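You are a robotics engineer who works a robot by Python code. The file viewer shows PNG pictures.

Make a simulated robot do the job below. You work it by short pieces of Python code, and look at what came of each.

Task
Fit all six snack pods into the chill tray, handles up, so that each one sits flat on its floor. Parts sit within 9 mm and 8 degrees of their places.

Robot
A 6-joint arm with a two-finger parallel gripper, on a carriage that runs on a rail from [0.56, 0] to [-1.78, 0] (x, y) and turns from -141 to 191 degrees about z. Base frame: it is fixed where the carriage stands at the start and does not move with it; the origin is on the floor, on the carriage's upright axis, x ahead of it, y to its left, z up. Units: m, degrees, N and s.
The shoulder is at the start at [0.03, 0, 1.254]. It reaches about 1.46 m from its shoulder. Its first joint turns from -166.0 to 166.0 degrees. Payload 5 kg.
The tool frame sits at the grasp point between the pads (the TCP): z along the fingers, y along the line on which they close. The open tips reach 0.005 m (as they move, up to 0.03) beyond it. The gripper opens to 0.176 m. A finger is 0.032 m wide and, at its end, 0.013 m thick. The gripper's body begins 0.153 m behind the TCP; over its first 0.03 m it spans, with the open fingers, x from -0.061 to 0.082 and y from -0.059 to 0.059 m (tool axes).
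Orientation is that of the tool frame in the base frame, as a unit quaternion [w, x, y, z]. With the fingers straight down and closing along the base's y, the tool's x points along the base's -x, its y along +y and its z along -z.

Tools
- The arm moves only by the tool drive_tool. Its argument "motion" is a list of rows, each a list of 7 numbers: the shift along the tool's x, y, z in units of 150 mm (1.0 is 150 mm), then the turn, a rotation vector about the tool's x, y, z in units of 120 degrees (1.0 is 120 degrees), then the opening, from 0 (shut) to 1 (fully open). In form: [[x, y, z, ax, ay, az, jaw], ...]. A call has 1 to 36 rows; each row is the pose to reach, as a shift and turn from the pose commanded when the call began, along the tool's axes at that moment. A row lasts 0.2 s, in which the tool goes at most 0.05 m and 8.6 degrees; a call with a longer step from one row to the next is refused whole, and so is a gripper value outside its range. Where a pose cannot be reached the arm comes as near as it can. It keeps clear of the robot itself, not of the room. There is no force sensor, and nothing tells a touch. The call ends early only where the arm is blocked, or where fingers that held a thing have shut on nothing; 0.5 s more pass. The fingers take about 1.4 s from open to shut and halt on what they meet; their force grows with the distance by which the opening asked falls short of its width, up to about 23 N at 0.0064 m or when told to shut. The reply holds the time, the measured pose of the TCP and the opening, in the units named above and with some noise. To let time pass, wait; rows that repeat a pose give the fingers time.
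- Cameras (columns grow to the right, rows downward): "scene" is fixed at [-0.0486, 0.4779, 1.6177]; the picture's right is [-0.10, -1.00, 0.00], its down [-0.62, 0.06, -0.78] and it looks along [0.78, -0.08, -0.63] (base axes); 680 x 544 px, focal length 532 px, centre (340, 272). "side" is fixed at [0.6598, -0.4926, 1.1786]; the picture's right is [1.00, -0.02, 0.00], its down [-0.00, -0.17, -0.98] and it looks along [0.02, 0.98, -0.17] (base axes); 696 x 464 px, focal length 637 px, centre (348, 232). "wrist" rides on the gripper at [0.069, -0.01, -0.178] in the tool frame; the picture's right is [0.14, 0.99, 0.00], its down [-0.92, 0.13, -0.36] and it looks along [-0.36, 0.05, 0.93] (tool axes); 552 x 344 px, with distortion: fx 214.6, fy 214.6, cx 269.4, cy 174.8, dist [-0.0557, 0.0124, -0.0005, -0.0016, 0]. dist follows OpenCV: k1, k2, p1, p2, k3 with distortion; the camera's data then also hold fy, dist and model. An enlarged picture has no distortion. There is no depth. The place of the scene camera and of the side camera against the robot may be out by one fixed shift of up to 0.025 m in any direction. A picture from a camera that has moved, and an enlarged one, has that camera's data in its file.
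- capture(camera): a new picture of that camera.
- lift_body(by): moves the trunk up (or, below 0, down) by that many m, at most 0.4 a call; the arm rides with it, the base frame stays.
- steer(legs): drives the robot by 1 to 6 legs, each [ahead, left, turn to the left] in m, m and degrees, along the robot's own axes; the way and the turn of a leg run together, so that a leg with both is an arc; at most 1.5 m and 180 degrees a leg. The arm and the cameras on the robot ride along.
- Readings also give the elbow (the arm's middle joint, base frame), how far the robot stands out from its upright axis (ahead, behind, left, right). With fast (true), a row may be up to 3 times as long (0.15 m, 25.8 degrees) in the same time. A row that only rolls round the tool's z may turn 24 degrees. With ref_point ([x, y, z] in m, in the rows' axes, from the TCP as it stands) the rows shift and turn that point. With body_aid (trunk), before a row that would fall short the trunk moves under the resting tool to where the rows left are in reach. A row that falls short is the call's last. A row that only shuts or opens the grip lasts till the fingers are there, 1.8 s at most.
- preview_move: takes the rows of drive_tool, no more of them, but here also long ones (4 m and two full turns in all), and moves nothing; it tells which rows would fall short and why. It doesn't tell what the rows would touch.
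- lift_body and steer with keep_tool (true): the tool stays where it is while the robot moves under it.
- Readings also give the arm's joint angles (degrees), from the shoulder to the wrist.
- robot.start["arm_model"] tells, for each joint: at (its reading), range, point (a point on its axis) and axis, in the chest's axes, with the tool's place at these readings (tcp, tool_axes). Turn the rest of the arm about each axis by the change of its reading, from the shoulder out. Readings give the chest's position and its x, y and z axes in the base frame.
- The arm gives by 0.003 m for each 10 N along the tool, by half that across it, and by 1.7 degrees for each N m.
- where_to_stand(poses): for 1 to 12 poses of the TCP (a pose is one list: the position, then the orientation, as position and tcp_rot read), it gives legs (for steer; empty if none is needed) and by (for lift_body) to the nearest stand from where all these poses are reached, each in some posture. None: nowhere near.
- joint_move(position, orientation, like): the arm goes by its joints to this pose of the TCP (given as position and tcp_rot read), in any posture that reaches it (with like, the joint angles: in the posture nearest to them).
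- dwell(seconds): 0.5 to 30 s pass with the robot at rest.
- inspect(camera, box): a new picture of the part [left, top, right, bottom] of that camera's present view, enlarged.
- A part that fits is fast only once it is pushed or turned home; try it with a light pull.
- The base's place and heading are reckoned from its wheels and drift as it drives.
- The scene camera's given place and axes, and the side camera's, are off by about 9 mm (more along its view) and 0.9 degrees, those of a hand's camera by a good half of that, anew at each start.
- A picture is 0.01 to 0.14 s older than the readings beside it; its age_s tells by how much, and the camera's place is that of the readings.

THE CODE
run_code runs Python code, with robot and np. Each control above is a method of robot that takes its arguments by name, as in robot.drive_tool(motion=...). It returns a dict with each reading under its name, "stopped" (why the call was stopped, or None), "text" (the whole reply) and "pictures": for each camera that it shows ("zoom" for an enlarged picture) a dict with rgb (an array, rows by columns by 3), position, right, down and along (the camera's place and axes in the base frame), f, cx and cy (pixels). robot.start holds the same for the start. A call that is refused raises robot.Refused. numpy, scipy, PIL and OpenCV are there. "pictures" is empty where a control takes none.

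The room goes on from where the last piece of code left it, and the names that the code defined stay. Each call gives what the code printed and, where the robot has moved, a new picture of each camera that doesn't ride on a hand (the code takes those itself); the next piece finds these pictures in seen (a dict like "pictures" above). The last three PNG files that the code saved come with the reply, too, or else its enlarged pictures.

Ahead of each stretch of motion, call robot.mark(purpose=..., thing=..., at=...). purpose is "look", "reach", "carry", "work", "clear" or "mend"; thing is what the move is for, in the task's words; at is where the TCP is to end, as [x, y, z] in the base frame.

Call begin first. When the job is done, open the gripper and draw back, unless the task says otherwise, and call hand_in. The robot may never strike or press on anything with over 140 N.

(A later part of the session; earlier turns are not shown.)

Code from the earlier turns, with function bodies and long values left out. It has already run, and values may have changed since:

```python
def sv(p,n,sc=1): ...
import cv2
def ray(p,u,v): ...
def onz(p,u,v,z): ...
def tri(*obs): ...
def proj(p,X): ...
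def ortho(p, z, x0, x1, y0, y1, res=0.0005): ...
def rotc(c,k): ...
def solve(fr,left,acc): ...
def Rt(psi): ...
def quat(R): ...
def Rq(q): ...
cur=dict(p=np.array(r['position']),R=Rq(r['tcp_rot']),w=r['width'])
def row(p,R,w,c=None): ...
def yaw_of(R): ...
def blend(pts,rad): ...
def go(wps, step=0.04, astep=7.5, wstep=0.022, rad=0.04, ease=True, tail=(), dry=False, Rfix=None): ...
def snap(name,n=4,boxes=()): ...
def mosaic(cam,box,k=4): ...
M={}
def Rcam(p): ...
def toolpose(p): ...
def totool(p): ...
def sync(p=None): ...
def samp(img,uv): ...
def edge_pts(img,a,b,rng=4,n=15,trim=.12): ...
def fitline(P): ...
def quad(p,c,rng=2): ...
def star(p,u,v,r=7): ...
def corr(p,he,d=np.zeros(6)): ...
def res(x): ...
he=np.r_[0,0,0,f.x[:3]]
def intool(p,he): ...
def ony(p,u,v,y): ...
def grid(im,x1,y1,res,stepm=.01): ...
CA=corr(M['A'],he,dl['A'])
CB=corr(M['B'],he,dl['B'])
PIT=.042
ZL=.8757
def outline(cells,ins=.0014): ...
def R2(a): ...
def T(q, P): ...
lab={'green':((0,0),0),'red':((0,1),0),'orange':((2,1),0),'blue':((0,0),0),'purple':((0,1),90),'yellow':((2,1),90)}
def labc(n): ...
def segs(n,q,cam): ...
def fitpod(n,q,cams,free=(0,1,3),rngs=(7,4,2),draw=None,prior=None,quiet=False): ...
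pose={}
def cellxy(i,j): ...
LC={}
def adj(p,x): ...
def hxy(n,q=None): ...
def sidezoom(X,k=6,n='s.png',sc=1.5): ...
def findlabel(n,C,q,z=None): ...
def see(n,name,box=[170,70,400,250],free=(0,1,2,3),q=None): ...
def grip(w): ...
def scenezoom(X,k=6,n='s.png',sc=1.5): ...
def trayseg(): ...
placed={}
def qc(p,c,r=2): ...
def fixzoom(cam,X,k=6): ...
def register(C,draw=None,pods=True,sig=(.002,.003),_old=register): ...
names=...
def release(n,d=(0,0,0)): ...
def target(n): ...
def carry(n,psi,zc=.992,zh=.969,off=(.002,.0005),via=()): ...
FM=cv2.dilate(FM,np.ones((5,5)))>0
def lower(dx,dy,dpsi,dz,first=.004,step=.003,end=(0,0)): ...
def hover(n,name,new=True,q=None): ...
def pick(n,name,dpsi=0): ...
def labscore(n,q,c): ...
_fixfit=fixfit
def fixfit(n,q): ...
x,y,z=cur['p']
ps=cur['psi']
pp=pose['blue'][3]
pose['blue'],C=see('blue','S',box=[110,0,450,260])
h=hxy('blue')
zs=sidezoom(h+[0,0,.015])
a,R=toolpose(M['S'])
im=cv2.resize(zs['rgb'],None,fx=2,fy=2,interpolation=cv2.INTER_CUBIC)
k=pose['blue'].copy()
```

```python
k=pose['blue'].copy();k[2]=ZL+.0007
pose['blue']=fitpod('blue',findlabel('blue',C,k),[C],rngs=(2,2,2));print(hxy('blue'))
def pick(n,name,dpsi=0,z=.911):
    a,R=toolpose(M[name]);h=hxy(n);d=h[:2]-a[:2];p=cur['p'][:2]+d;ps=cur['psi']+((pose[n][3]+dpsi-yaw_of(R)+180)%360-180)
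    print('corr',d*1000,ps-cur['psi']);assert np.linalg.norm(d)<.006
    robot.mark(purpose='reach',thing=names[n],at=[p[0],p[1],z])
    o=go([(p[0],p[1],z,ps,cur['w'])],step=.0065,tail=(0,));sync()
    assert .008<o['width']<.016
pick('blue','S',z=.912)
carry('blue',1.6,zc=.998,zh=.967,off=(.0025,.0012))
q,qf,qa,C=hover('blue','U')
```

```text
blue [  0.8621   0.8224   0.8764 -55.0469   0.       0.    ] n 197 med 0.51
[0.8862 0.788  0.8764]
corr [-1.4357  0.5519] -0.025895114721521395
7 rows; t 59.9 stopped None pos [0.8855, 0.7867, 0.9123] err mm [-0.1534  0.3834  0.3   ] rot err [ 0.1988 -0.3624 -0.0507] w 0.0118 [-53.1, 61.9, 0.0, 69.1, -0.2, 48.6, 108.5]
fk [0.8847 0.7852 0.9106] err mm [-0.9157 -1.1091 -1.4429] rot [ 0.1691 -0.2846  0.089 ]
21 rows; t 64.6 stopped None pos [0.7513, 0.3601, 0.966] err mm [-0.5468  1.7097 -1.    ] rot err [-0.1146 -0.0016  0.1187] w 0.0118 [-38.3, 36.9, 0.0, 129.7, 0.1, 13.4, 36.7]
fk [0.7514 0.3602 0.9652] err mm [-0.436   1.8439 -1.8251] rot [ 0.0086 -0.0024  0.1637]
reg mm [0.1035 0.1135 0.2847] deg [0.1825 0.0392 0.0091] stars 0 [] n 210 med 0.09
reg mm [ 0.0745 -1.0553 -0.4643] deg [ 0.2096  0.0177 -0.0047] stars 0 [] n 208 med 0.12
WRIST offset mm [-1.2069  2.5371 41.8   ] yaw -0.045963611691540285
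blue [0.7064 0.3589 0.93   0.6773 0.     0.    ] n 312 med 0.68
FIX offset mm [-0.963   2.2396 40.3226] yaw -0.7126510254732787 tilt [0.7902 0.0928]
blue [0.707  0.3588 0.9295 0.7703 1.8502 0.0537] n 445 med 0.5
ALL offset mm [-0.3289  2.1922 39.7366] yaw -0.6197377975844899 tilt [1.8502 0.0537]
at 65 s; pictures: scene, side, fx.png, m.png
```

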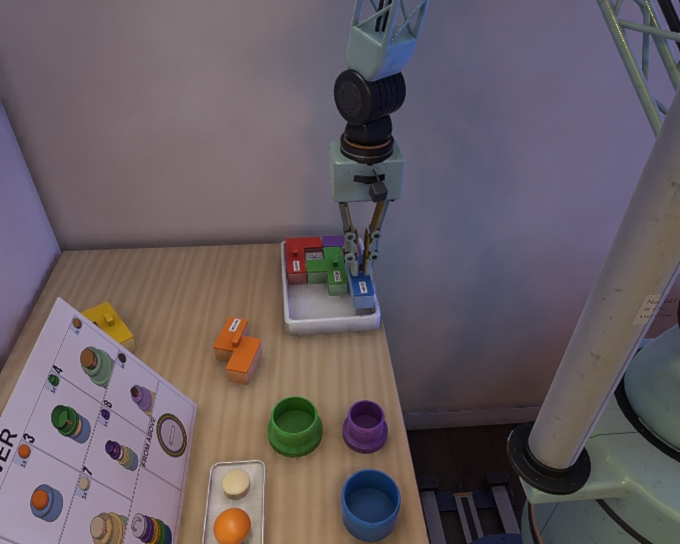

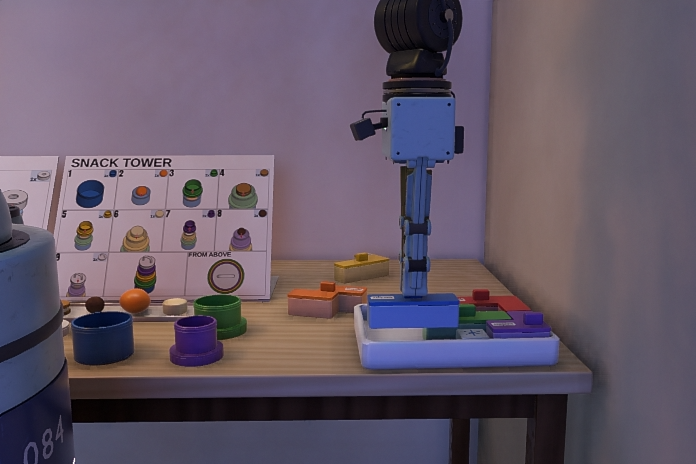

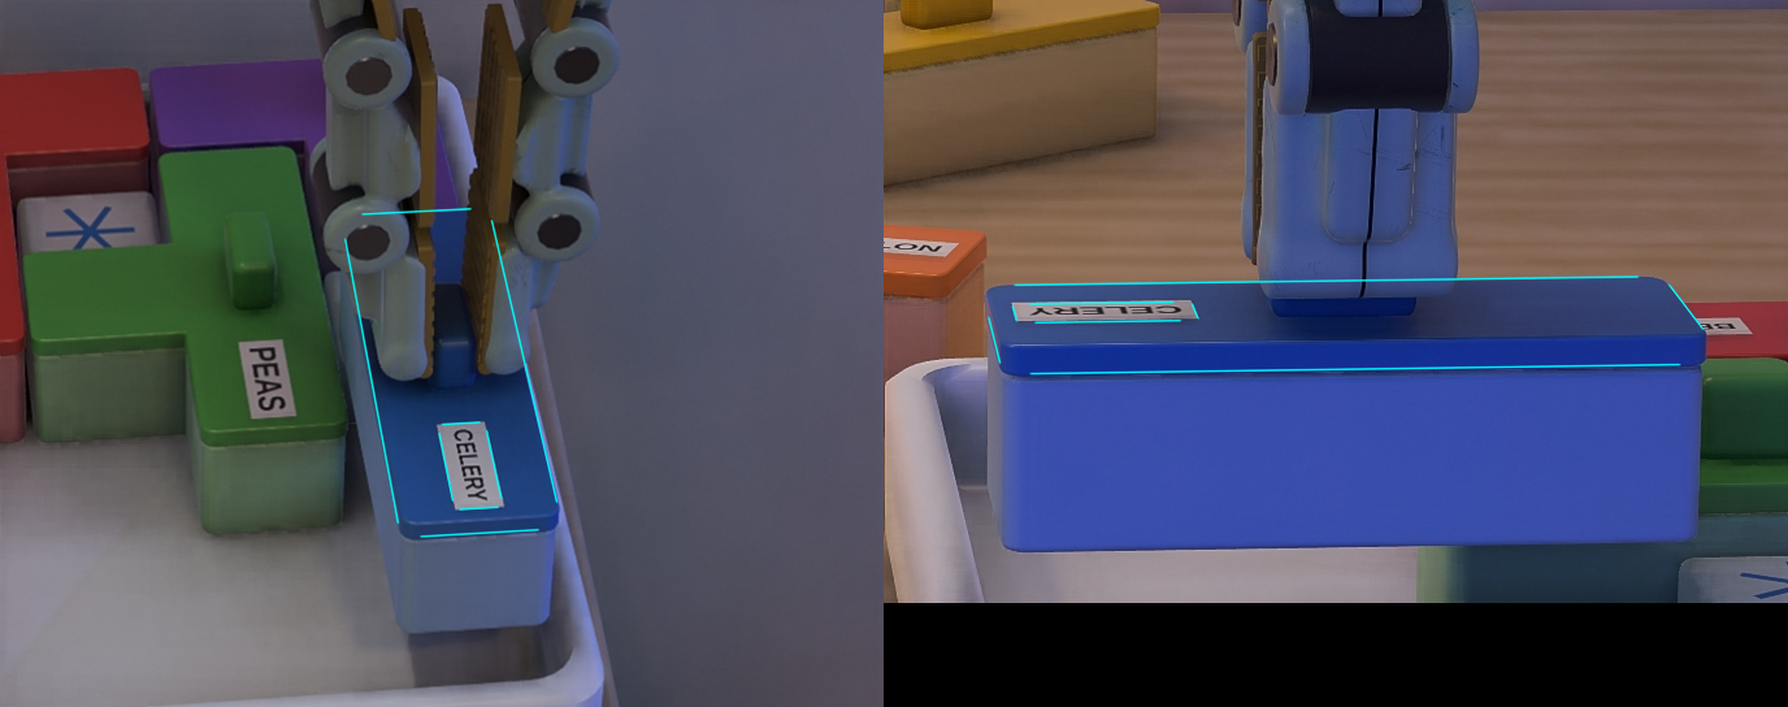

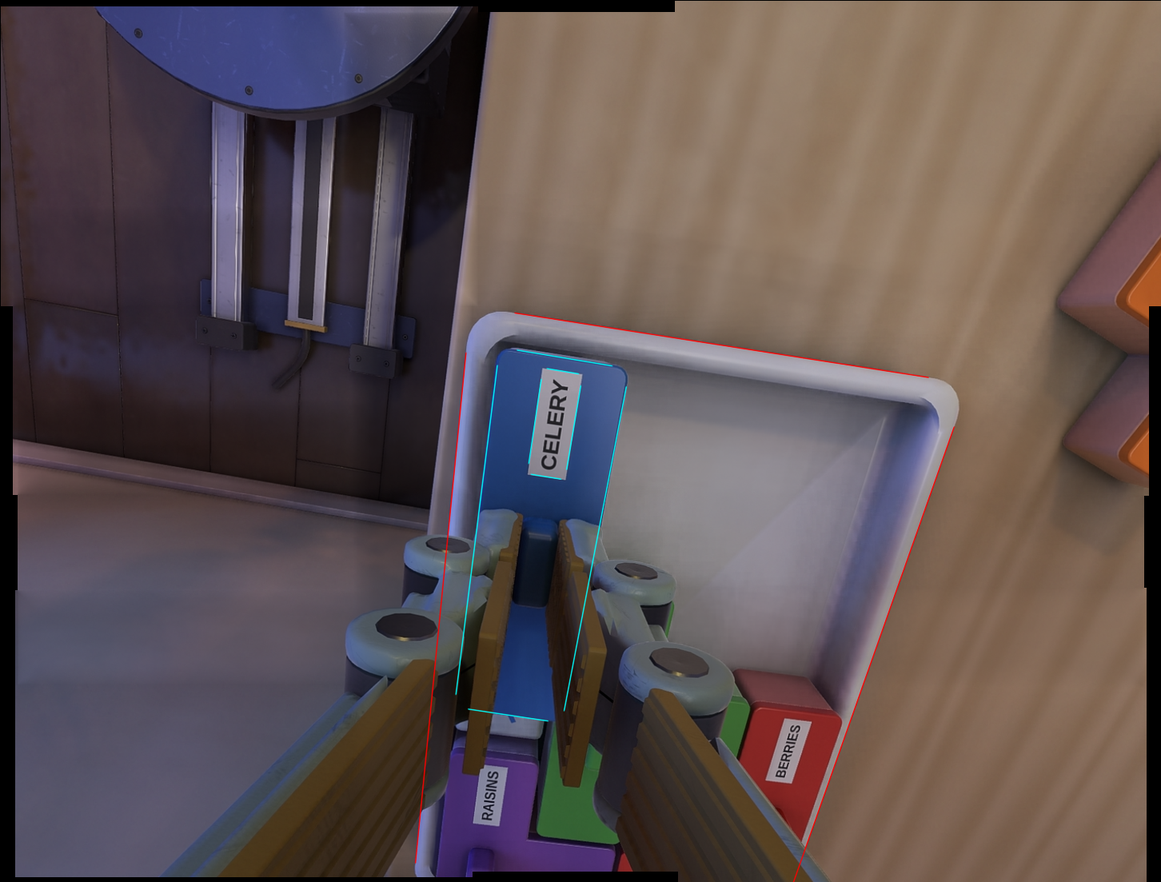

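```python
lower(.8,-1.9,.2,11,first=.003)
q,qf,qa,C=hover('blue','V')
```

```text
4 rows; t 65.6 stopped None pos [0.7521, 0.3576, 0.9566] err mm [-0.5468  1.1097  0.6   ] rot err [-0.1146 -0.0018 -0.0813] w 0.0118 [-38.0, 37.9, 0.0, 130.1, 0.3, 12.0, 36.2]
fk [0.7534 0.357  0.9541] err mm [ 0.7247  0.5312 -1.8607] rot [ 0.1316 -0.1188 -0.0316]
reg mm [-0.9573 -0.2195  0.3418] deg [ 0.1821  0.1156 -0.0283] stars 0 [] n 212 med 0.08
reg mm [ 0.1299 -0.9688 -0.4997] deg [ 0.2066  0.0311 -0.0016] stars 0 [] n 211 med 0.09
WRIST offset mm [-0.5093 -0.8618 30.8   ] yaw -0.018380645164262965
blue [0.7072 0.3555 0.9192 0.7612 0.     0.    ] n 306 med 0.71
FIX offset mm [-0.182  -1.1628 29.5356] yaw -0.6288009563021374 tilt [0.7803 0.0874]
blue [0.7077 0.3554 0.919  1.3777 0.7195 0.1982] n 439 med 0.51
ALL offset mm [ 0.3238 -0.7584 29.2038] yaw -0.01228683497132721 tilt [0.7195 0.1982]
at 66 s; pictures: scene, side, fx.png, m.png
```

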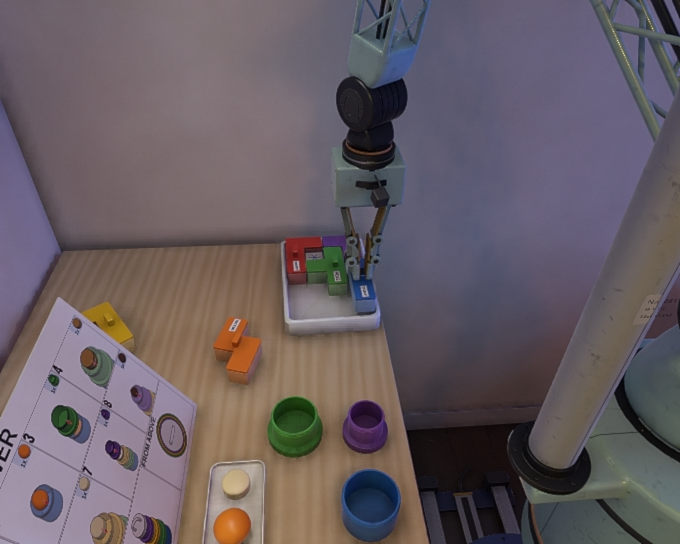

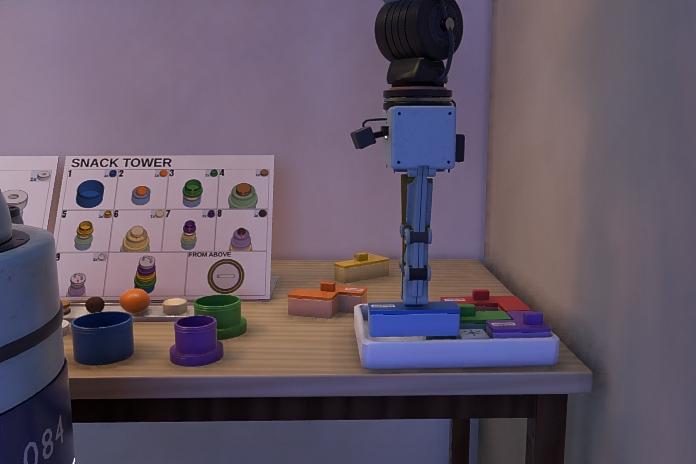

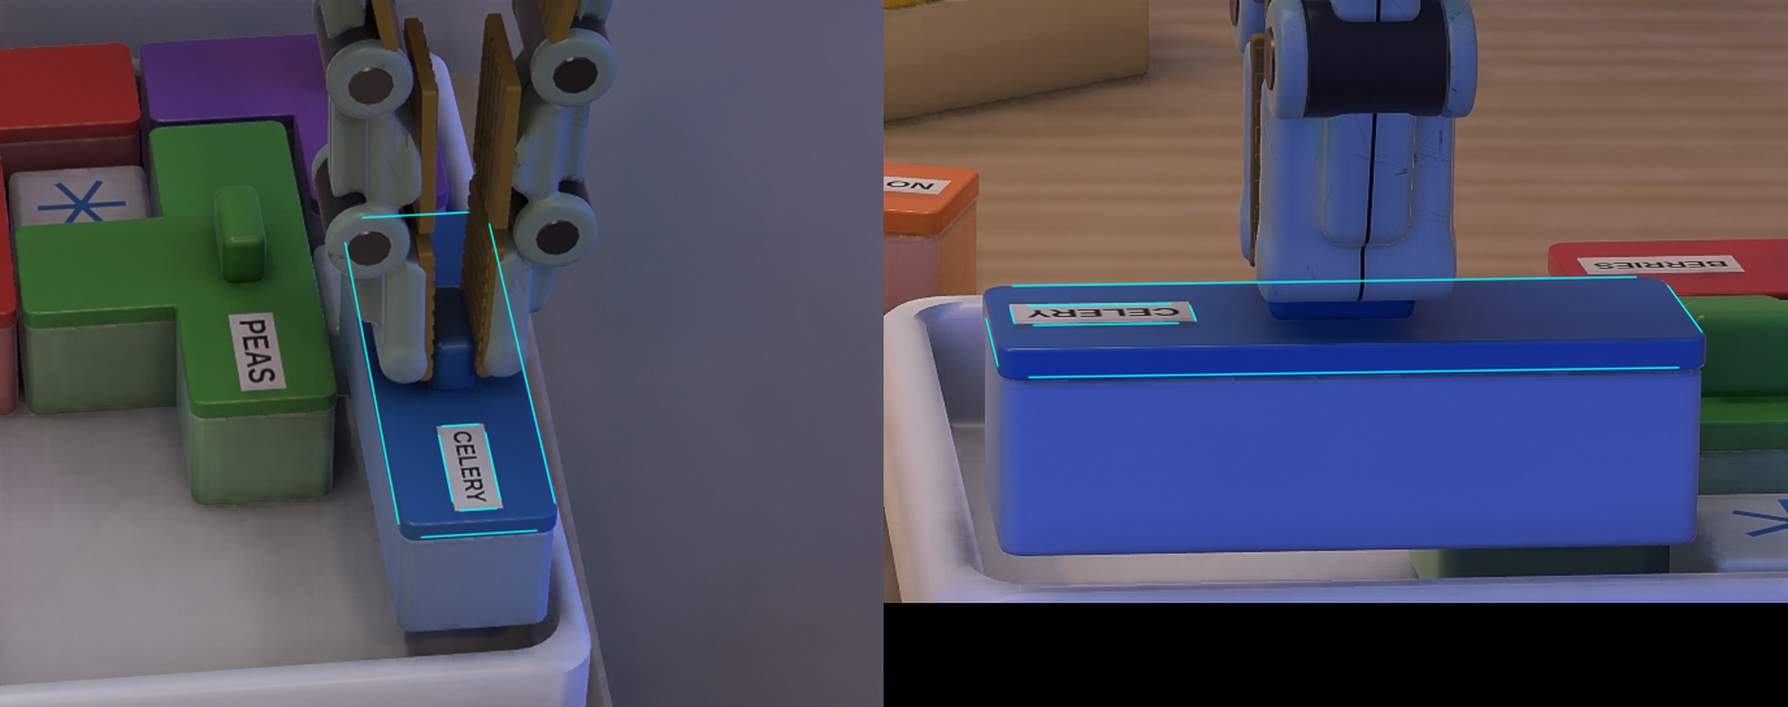

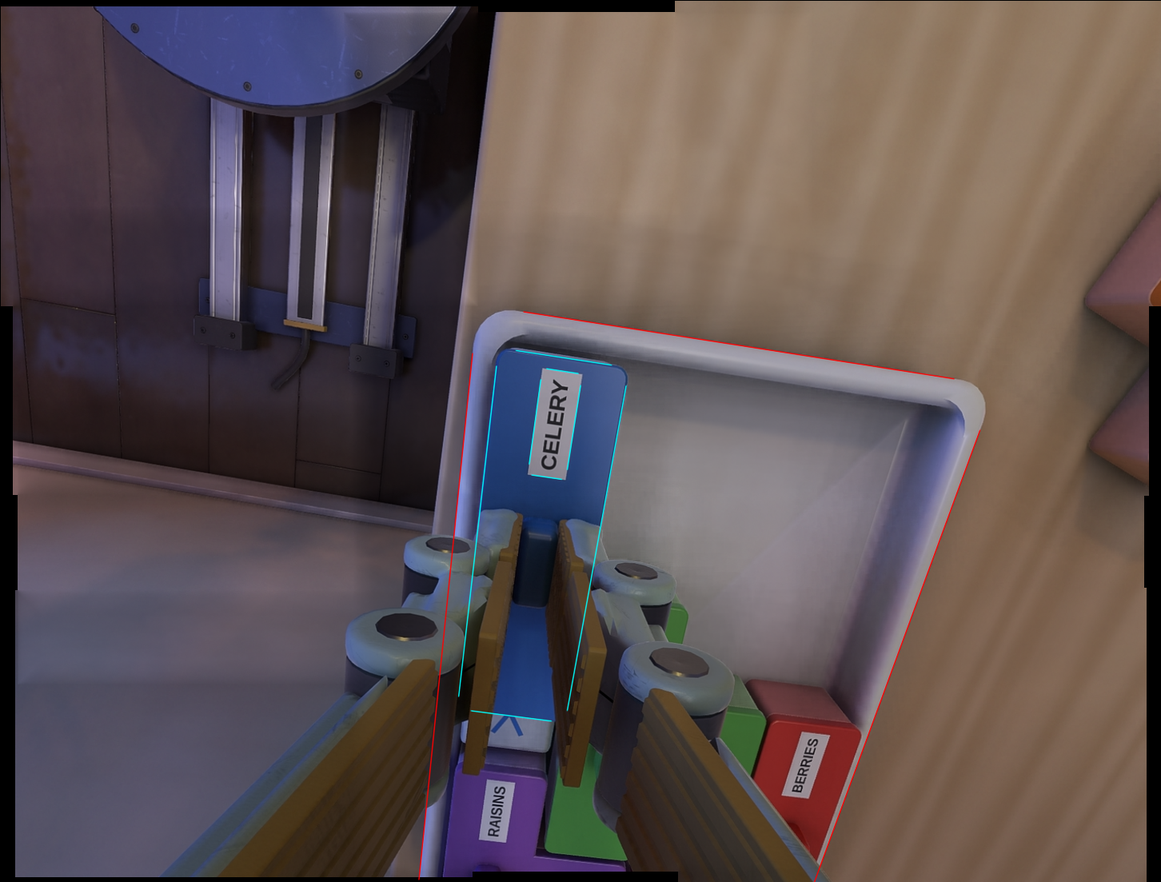

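```python
lower(.3,.6,0,29.8,first=.003)
q,qf,qa,C=hover('blue','W')
```

```text
10 rows; t 68.0 stopped None pos [0.753, 0.3583, 0.9267] err mm [0.0532 1.2097 0.5   ] rot err [ 0.0018 -0.1146 -0.0813] w 0.0118 [-38.0, 40.8, 0.0, 130.2, 0.1, 9.0, 36.4]
fk [0.7524 0.3577 0.9247] err mm [-0.5072  0.568  -1.5158] rot [ 0.1192 -0.0749 -0.0523]
reg mm [ 0.5739 -1.3968  0.1101] deg [ 0.4927  0.0879 -0.0133] stars 1 [array([ 0.252 , -0.2602])] n 217 med 0.18
reg mm [-0.0522 -0.4481 -0.2619] deg [ 0.1041 -0.0188  0.009 ] stars 1 [array([0.2839, 0.0402])] n 217 med 0.09
WRIST offset mm [ 0.2864 -0.0354  1.    ] yaw 0.024938563327874252
blue [0.7079 0.3559 0.89   0.9722 0.     0.    ] n 307 med 0.51
FIX offset mm [ 0.526  -0.6137  0.2973] yaw -0.4178351139933756 tilt [ 0.8701 -0.0572]
blue [ 0.708   0.3561  0.8896  0.6941  0.8821 -0.1276] n 441 med 0.57
ALL offset mm [ 0.6047 -0.6322  0.0369] yaw -0.6958905279842283 tilt [ 0.8821 -0.1276]
at 68 s; pictures: scene, side, fx.png, m.png
```

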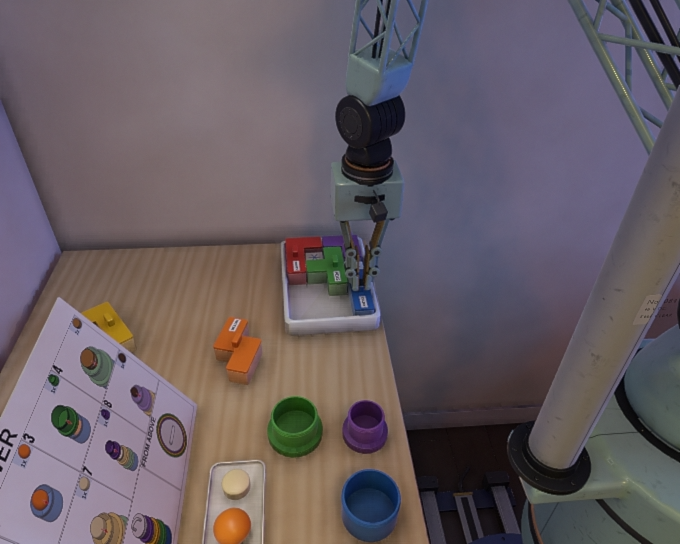

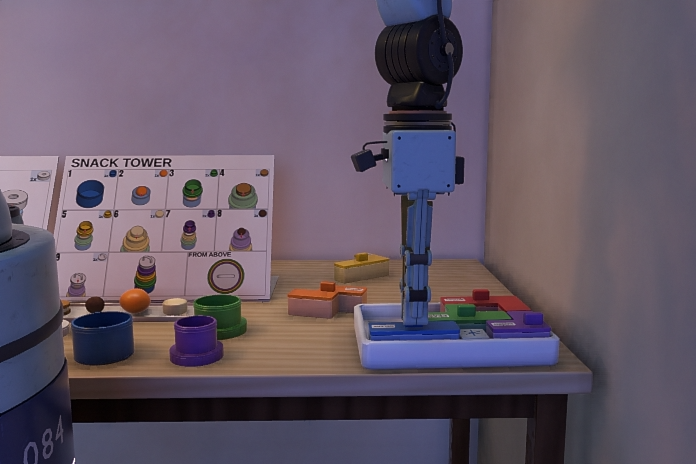

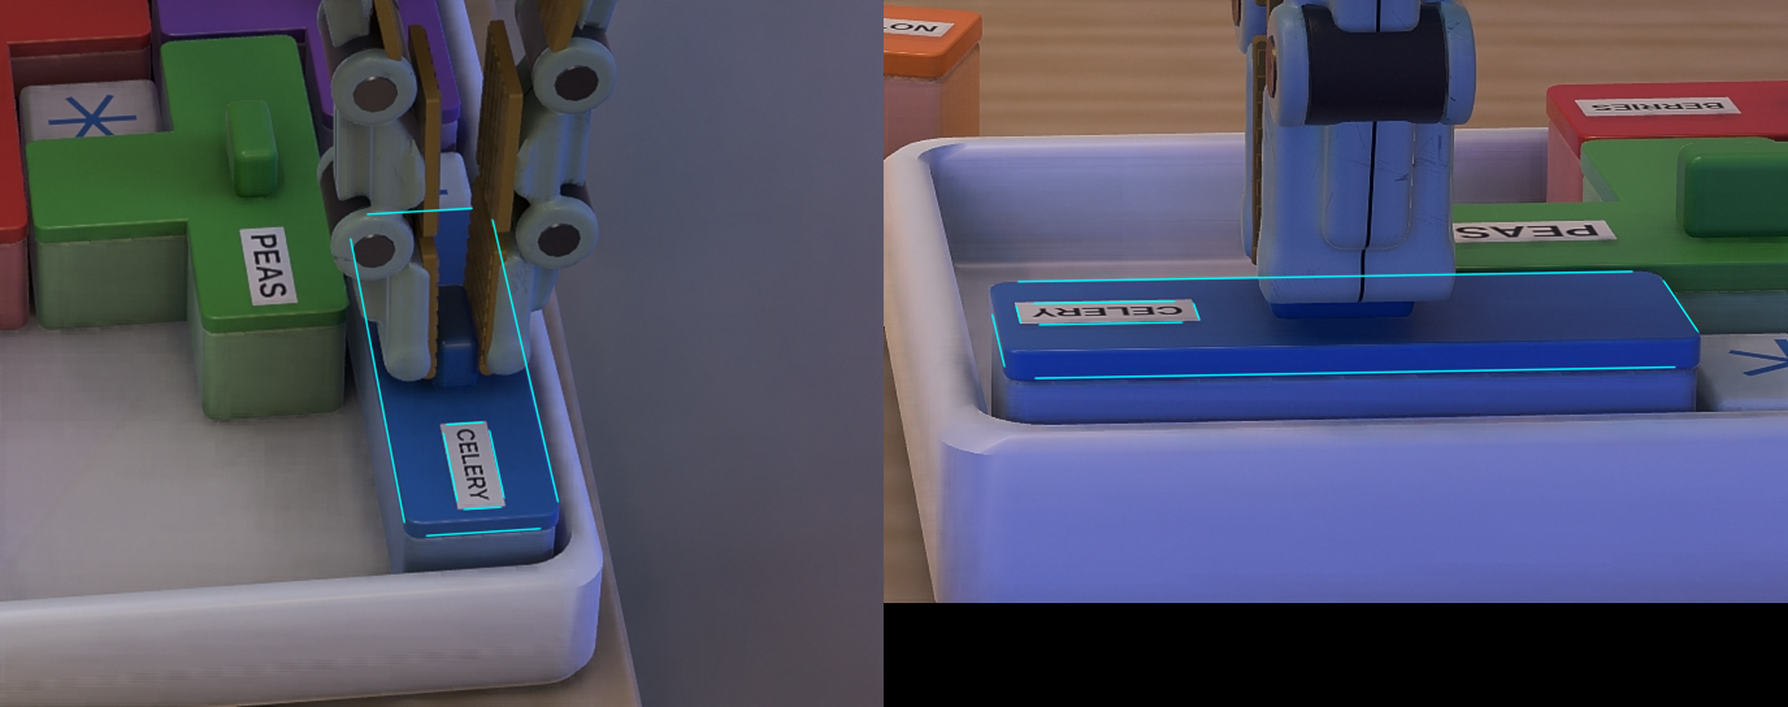

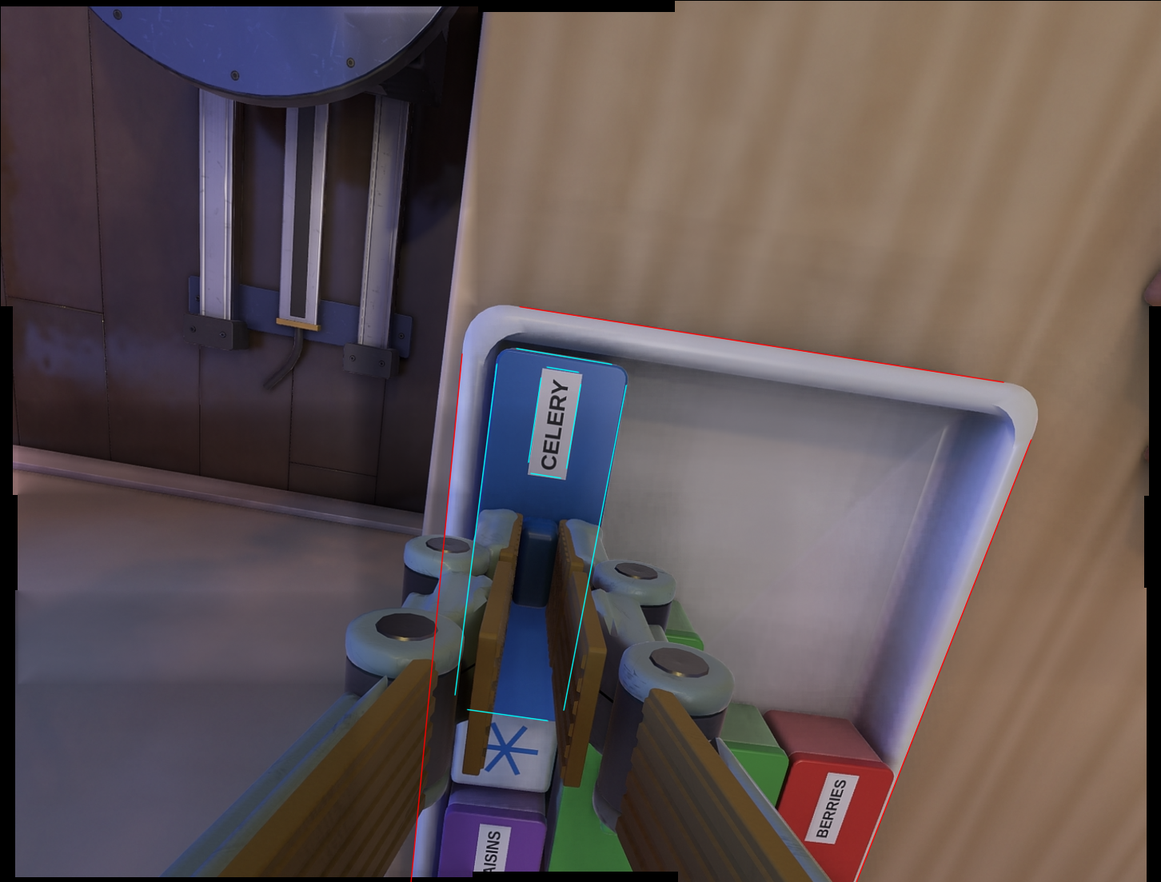

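```python
lab['orange']=((2,1),0)
k=pose['orange'].copy();k[:2]=LC['orange'][:2]-R2(k[3])@np.array([2,1])*PIT
pose['orange']=fitpod('orange',k,[CA,CB],rngs=(2,2,2));print(hxy('orange'))
release('blue')
h=hxy('orange');x,y,z=cur['p'];ps=cur['psi'];pp=pose['orange'][3]
robot.mark(purpose='reach',thing=names['orange'],at=[h[0],h[1],.911])
o=go([(x,y,.98,ps,.046),(h[0],h[1],.976,pp,.06),(h[0],h[1],.94,pp,.06)],step=.031,rad=.03)
sync()
placed['blue']=fixfit('blue',target('blue'))
def see(n,name):
    M[name]=mosaic('wrist',[110,0,450,260],4);C=corr(M[name],he);im=C['rgb'].copy()
    q=fitpod(n,findlabel(n,C,pose[n]),[C],draw=im,rngs=(3,2,2));sv(im,'m.png');print('handle',hxy(n,q));return q,C
pose['orange'],C=see('orange','X')
print(proj(C,hxy('orange')+[0,0,.0145]))
```

```text
orange [  0.5834   0.594    0.8757 -17.7781   0.       0.    ] n 320 med 0.26
[0.6298 0.6012 0.8757]
released 68.7 0.0452 None
13 rows; t 71.8 stopped None pos [0.6292, 0.6008, 0.939] err mm [-0.5817 -0.3706 -1.    ] rot err [-0.0955  0.1309 -0.054 ] w 0.0588 [-61.0, 43.2, 0.0, 116.0, 0.3, 20.9, 78.7]
fk [0.6297 0.6013 0.9389] err mm [-0.0395  0.1626 -1.1335] rot [-0.0416  0.2643  0.0318]
blue [0.7078 0.3559 0.8899 1.1747 0.     0.    ] n 323 med 0.48
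FIX offset mm [ 0.479  -0.4289  0.1997] yaw -0.21529860143627166 tilt [ 0.9823 -0.0075]
orange [  0.5838   0.593    0.8757 -17.5892   0.       0.    ] n 202 med 0.26
handle [0.6302 0.6003 0.8757]
[[667.0905 686.1828]]
at 72 s; pictures: scene, side, fx.png, m.png
```

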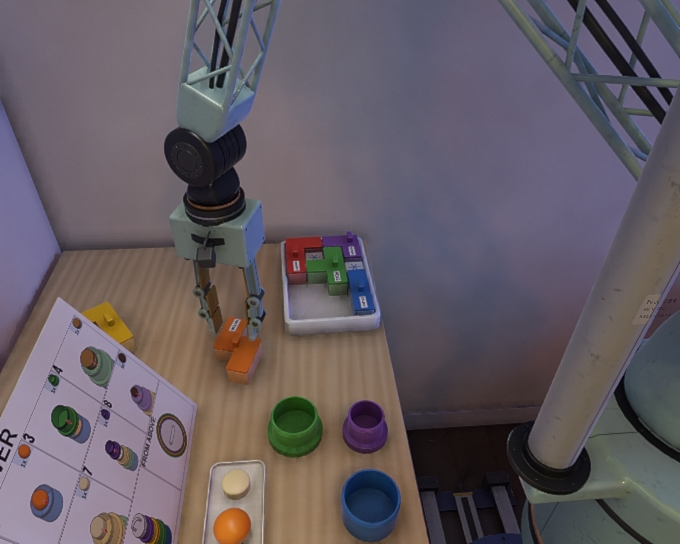

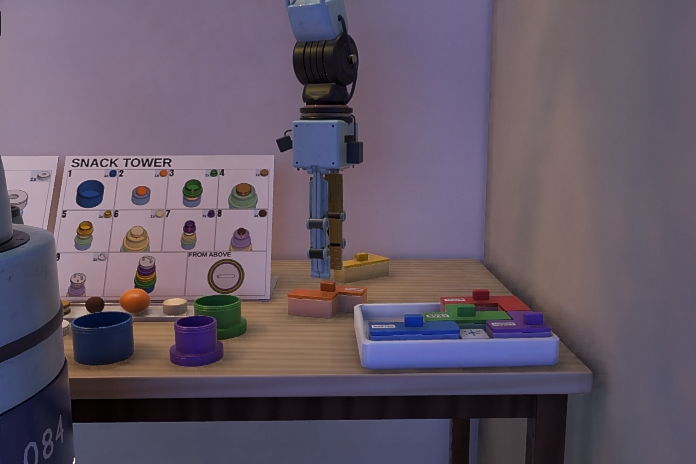

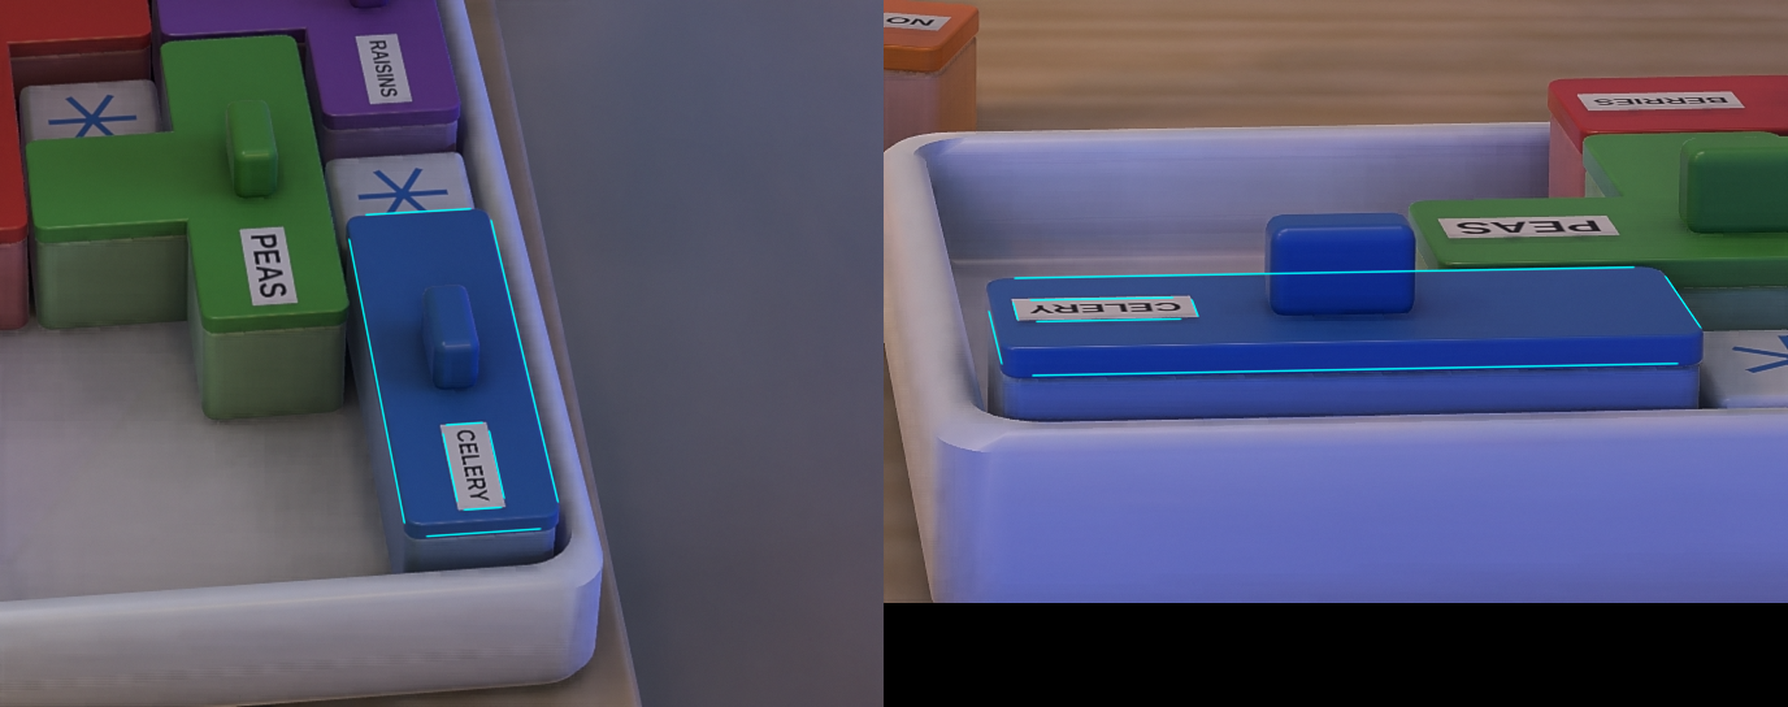

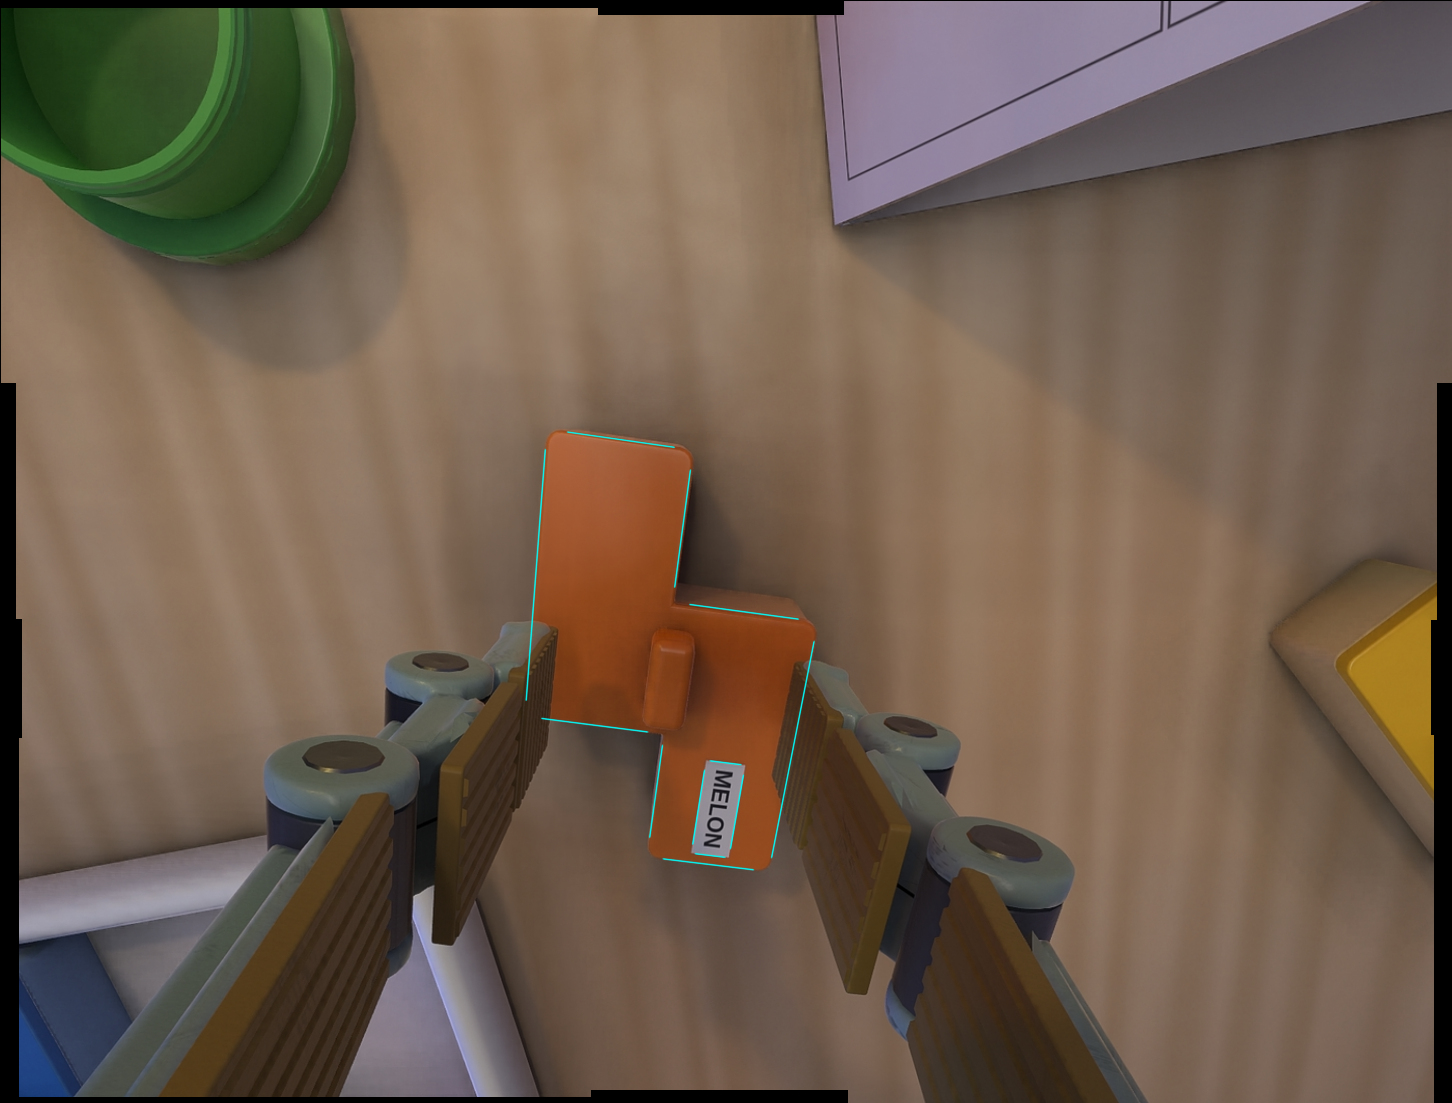

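```python
def edgescore(n,q0,c):
    P=[];Nn=[]
    for a,b,w in segs(n,q0,c):
        k=max(3,int(np.linalg.norm(b-a)/.003));X=T(q0,a+np.linspace(0,1,k)[:,None]*(b-a));uv=proj(c,X);d=uv[-1]-uv[0];d/=np.linalg.norm(d)
        P.append(X);Nn.append(np.tile([d[1],-d[0]],(k,1)))
    P=np.vstack(P);Nn=np.vstack(Nn)*1.5
    def f_(d):
        uv=proj(c,P+d);return np.sqrt(np.linalg.norm(samp(c['rgb'],uv+Nn)-samp(c['rgb'],uv-Nn),axis=1)).mean()
    return f_
def fixfit(n,q):
    X=hxy(n,q);fs=[edgescore(n,q,fixzoom(c,X)) for c in('scene','side')];best=(-1e9,q)
    for dz in np.arange(-.0036,.0037,.0004):
        for dx in np.arange(-.0045,.0046,.0005):
            for dy in np.arange(-.004,.0041,.0005):
                d=np.array([dx,dy,dz]);s_=fs[0](d)+fs[1](d)
                if s_>best[0]: best=(s_,q+np.r_[d,0,0,0])
    return _fixfit(n,best[1])
def hover(n,name,new=True):
    if new: M[name]=mosaic('wrist',[110,0,450,260],4)
    C=corr(M[name],he);im=C['rgb'].copy();C=register(C,im);C['mask']=FM
    a,R=toolpose(M[name]);t=target(n)
    q=t.copy();q[2]=cur['p'][2]-.0355;q[:2]+=a[:2]-[.002,.001]-hxy(n,q)[:2]
    qf=fixfit(n,q);X=hxy(n,qf)
    q=fitpod(n,qf,[C],rngs=(4,3,2),free=(0,1,3),quiet=True,draw=im);sv(im,'m.png',.8)
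    print('WRIST offset mm',(hxy(n,q)-hxy(n,t))*1000,'yaw',q[3]-t[3])
    qa=fitpod(n,qf,[C,fixzoom('scene',X),fixzoom('side',X)],rngs=(4,2,2),free=range(6))
    print('ALL offset mm',(hxy(n,qa)-hxy(n,t))*1000,'yaw',qa[3]-t[3],'tilt',qa[4:])
    return q,qf,qa,C
pick('orange','X',z=.9115)
carry('orange',1.7,zc=.995,zh=.97,off=(.0028,.0012))
q,qf,qa,C=hover('orange','Y')
```

```text
corr [ 0.469  -1.0266] 0.15729895173944897
7 rows; t 74.0 stopped None pos [0.6291, 0.6003, 0.9099] err mm [-1.1507  0.156  -1.6   ] rot err [ 0.      0.     -0.0981] w 0.0122 [-61.0, 45.6, 0.0, 116.3, 0.0, 18.1, 78.9]
fk [0.6309 0.5985 0.9101] err mm [ 0.6662 -1.6658 -1.3852] rot [ 0.0502 -0.0459 -0.0756]
13 rows; t 77.2 stopped None pos [0.7511, 0.4216, 0.9703] err mm [0.4815 0.2282 0.3   ] rot err [-0.0017  0.1146 -0.0958] w 0.0122 [-42.8, 37.9, 0.0, 124.7, 0.0, 17.5, 41.4]
fk [0.7514 0.4221 0.9696] err mm [ 0.7677  0.775  -0.3531] rot [-0.0355  0.0137 -0.0625]
reg mm [ 0.2659 -0.3972  0.0774] deg [0.0743 0.1328 0.0569] stars 1 [array([ 0.0935, -0.291 ])] n 198 med 0.22
reg mm [ 0.209  -0.3962  0.0719] deg [0.0724 0.0436 0.0091] stars 1 [array([ 0.1542, -0.224 ])] n 198 med 0.23
orange [0.708  0.3987 0.9357 1.3395 0.     0.    ] n 300 med 0.81
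FIX offset mm [ 1.6738  0.4691 46.0407] yaw -0.05051344179264583 tilt [0.655  0.4615]
WRIST offset mm [ 2.0941  0.3218 46.0407] yaw -1.0933432106788468
orange [0.7079 0.3988 0.9355 1.0772 0.704  0.3621] n 429 med 0.63
ALL offset mm [ 1.6579  0.3808 45.8037] yaw -0.3127525797932751 tilt [0.704  0.3621]
at 77 s; pictures: scene, side, fx.png, m.png
```

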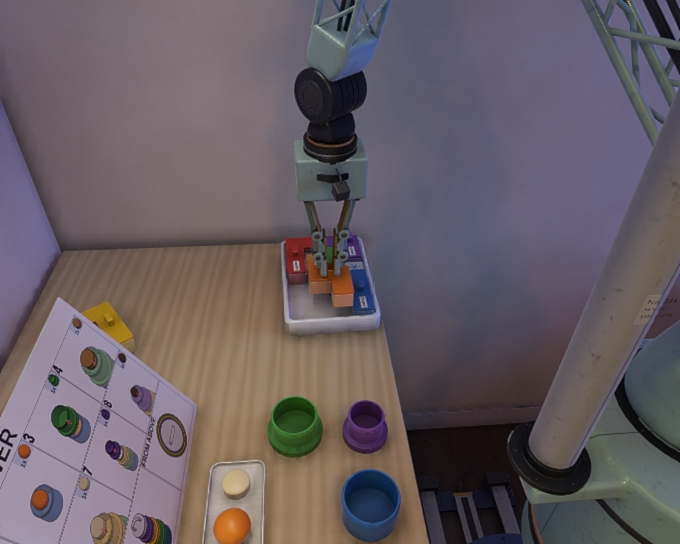

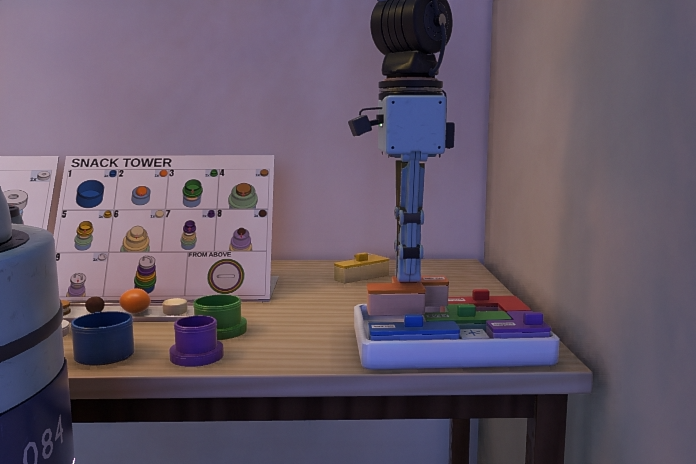

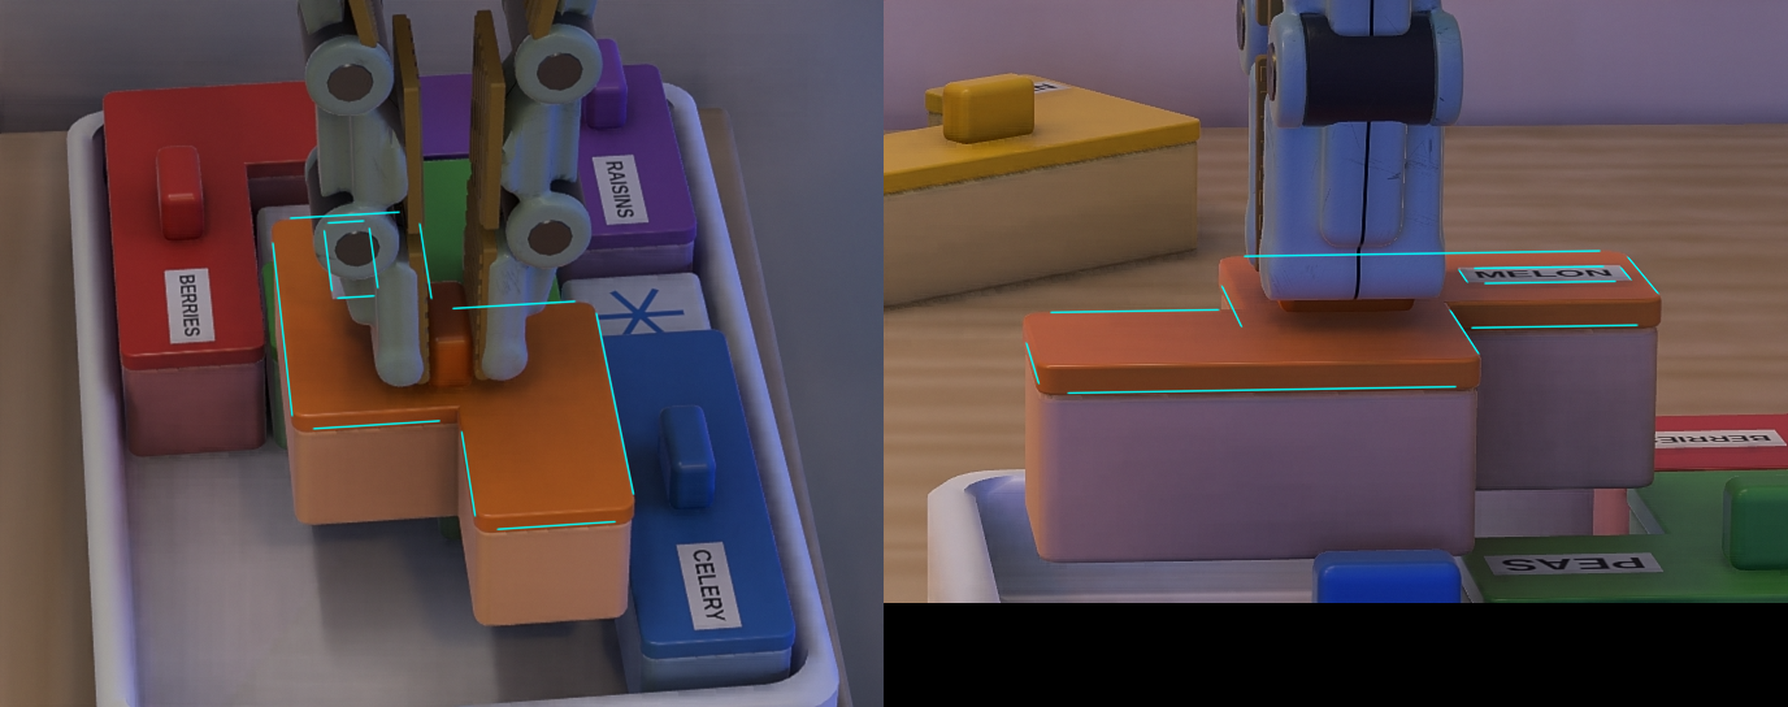

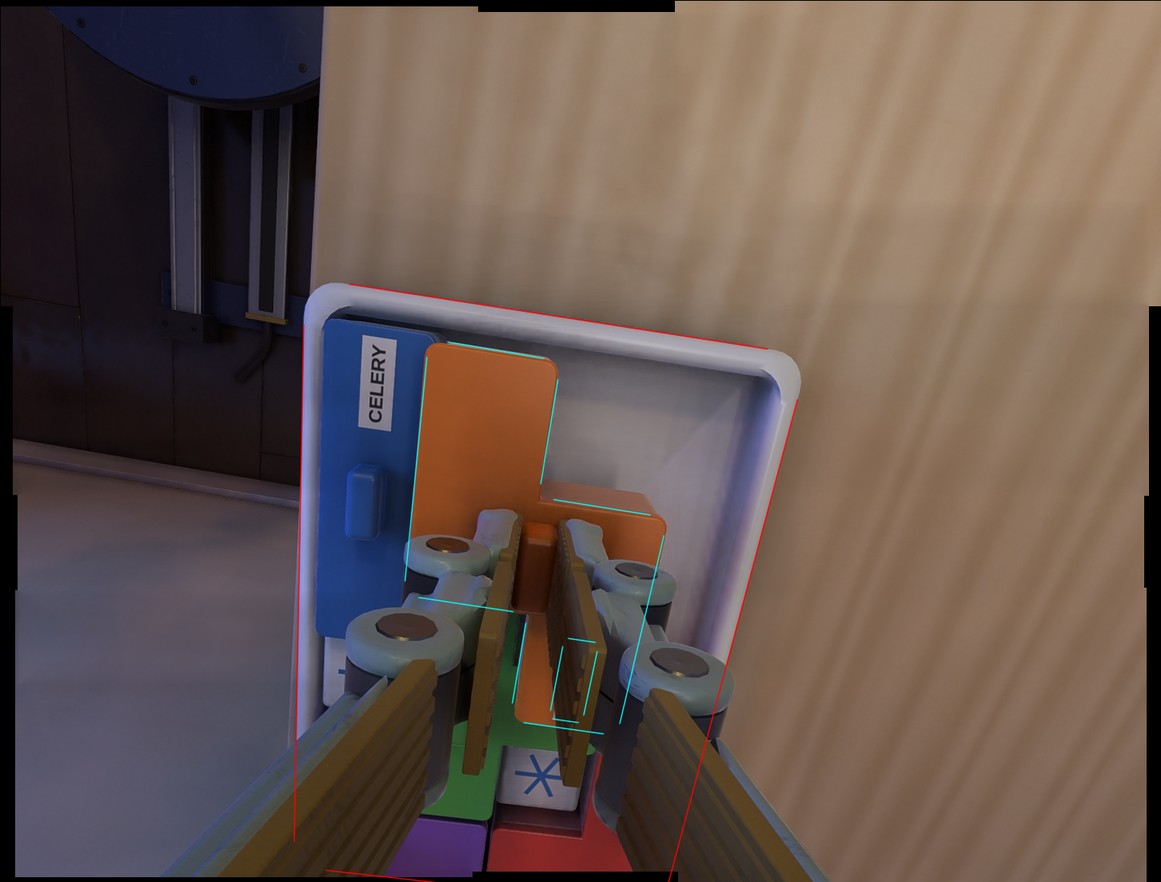

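```python
lower(-1.2,.1,0,16,first=.003)
q,qf,qa,C=hover('orange','Z')
```

```text
6 rows; t 78.9 stopped None pos [0.7497, 0.4207, 0.9531] err mm [ 0.2815 -0.7718 -0.9   ] rot err [-0.0017  0.1146 -0.0958] w 0.0122 [-42.9, 39.4, 0.0, 125.0, 0.1, 15.8, 41.4]
fk [0.7486 0.4218 0.9524] err mm [-0.8206  0.3663 -1.5954] rot [-0.025   0.1354 -0.0133]
reg mm [1.2943 0.0214 1.0211] deg [ 0.0291  0.1311 -0.0123] stars 1 [array([ 0.0934, -0.4148])] n 211 med 0.24
reg mm [ 0.1844 -0.1411  0.0624] deg [0.0253 0.0397 0.0048] stars 1 [array([ 0.1299, -0.3205])] n 210 med 0.23
orange [0.7062 0.3985 0.919  1.352  0.     0.    ] n 308 med 0.74
FIX offset mm [-0.0958  0.3488 29.3252] yaw -0.03795284906057361 tilt [0.4955 0.3015]
WRIST offset mm [ 0.4399  0.2604 29.3252] yaw -1.1373744022114276
orange [0.706  0.3987 0.9189 0.9967 0.5427 0.2806] n 431 med 0.5
ALL offset mm [-0.1608  0.2348 29.1773] yaw -0.39329023123525964 tilt [0.5427 0.2806]
at 79 s; pictures: scene, side, fx.png, m.png
```

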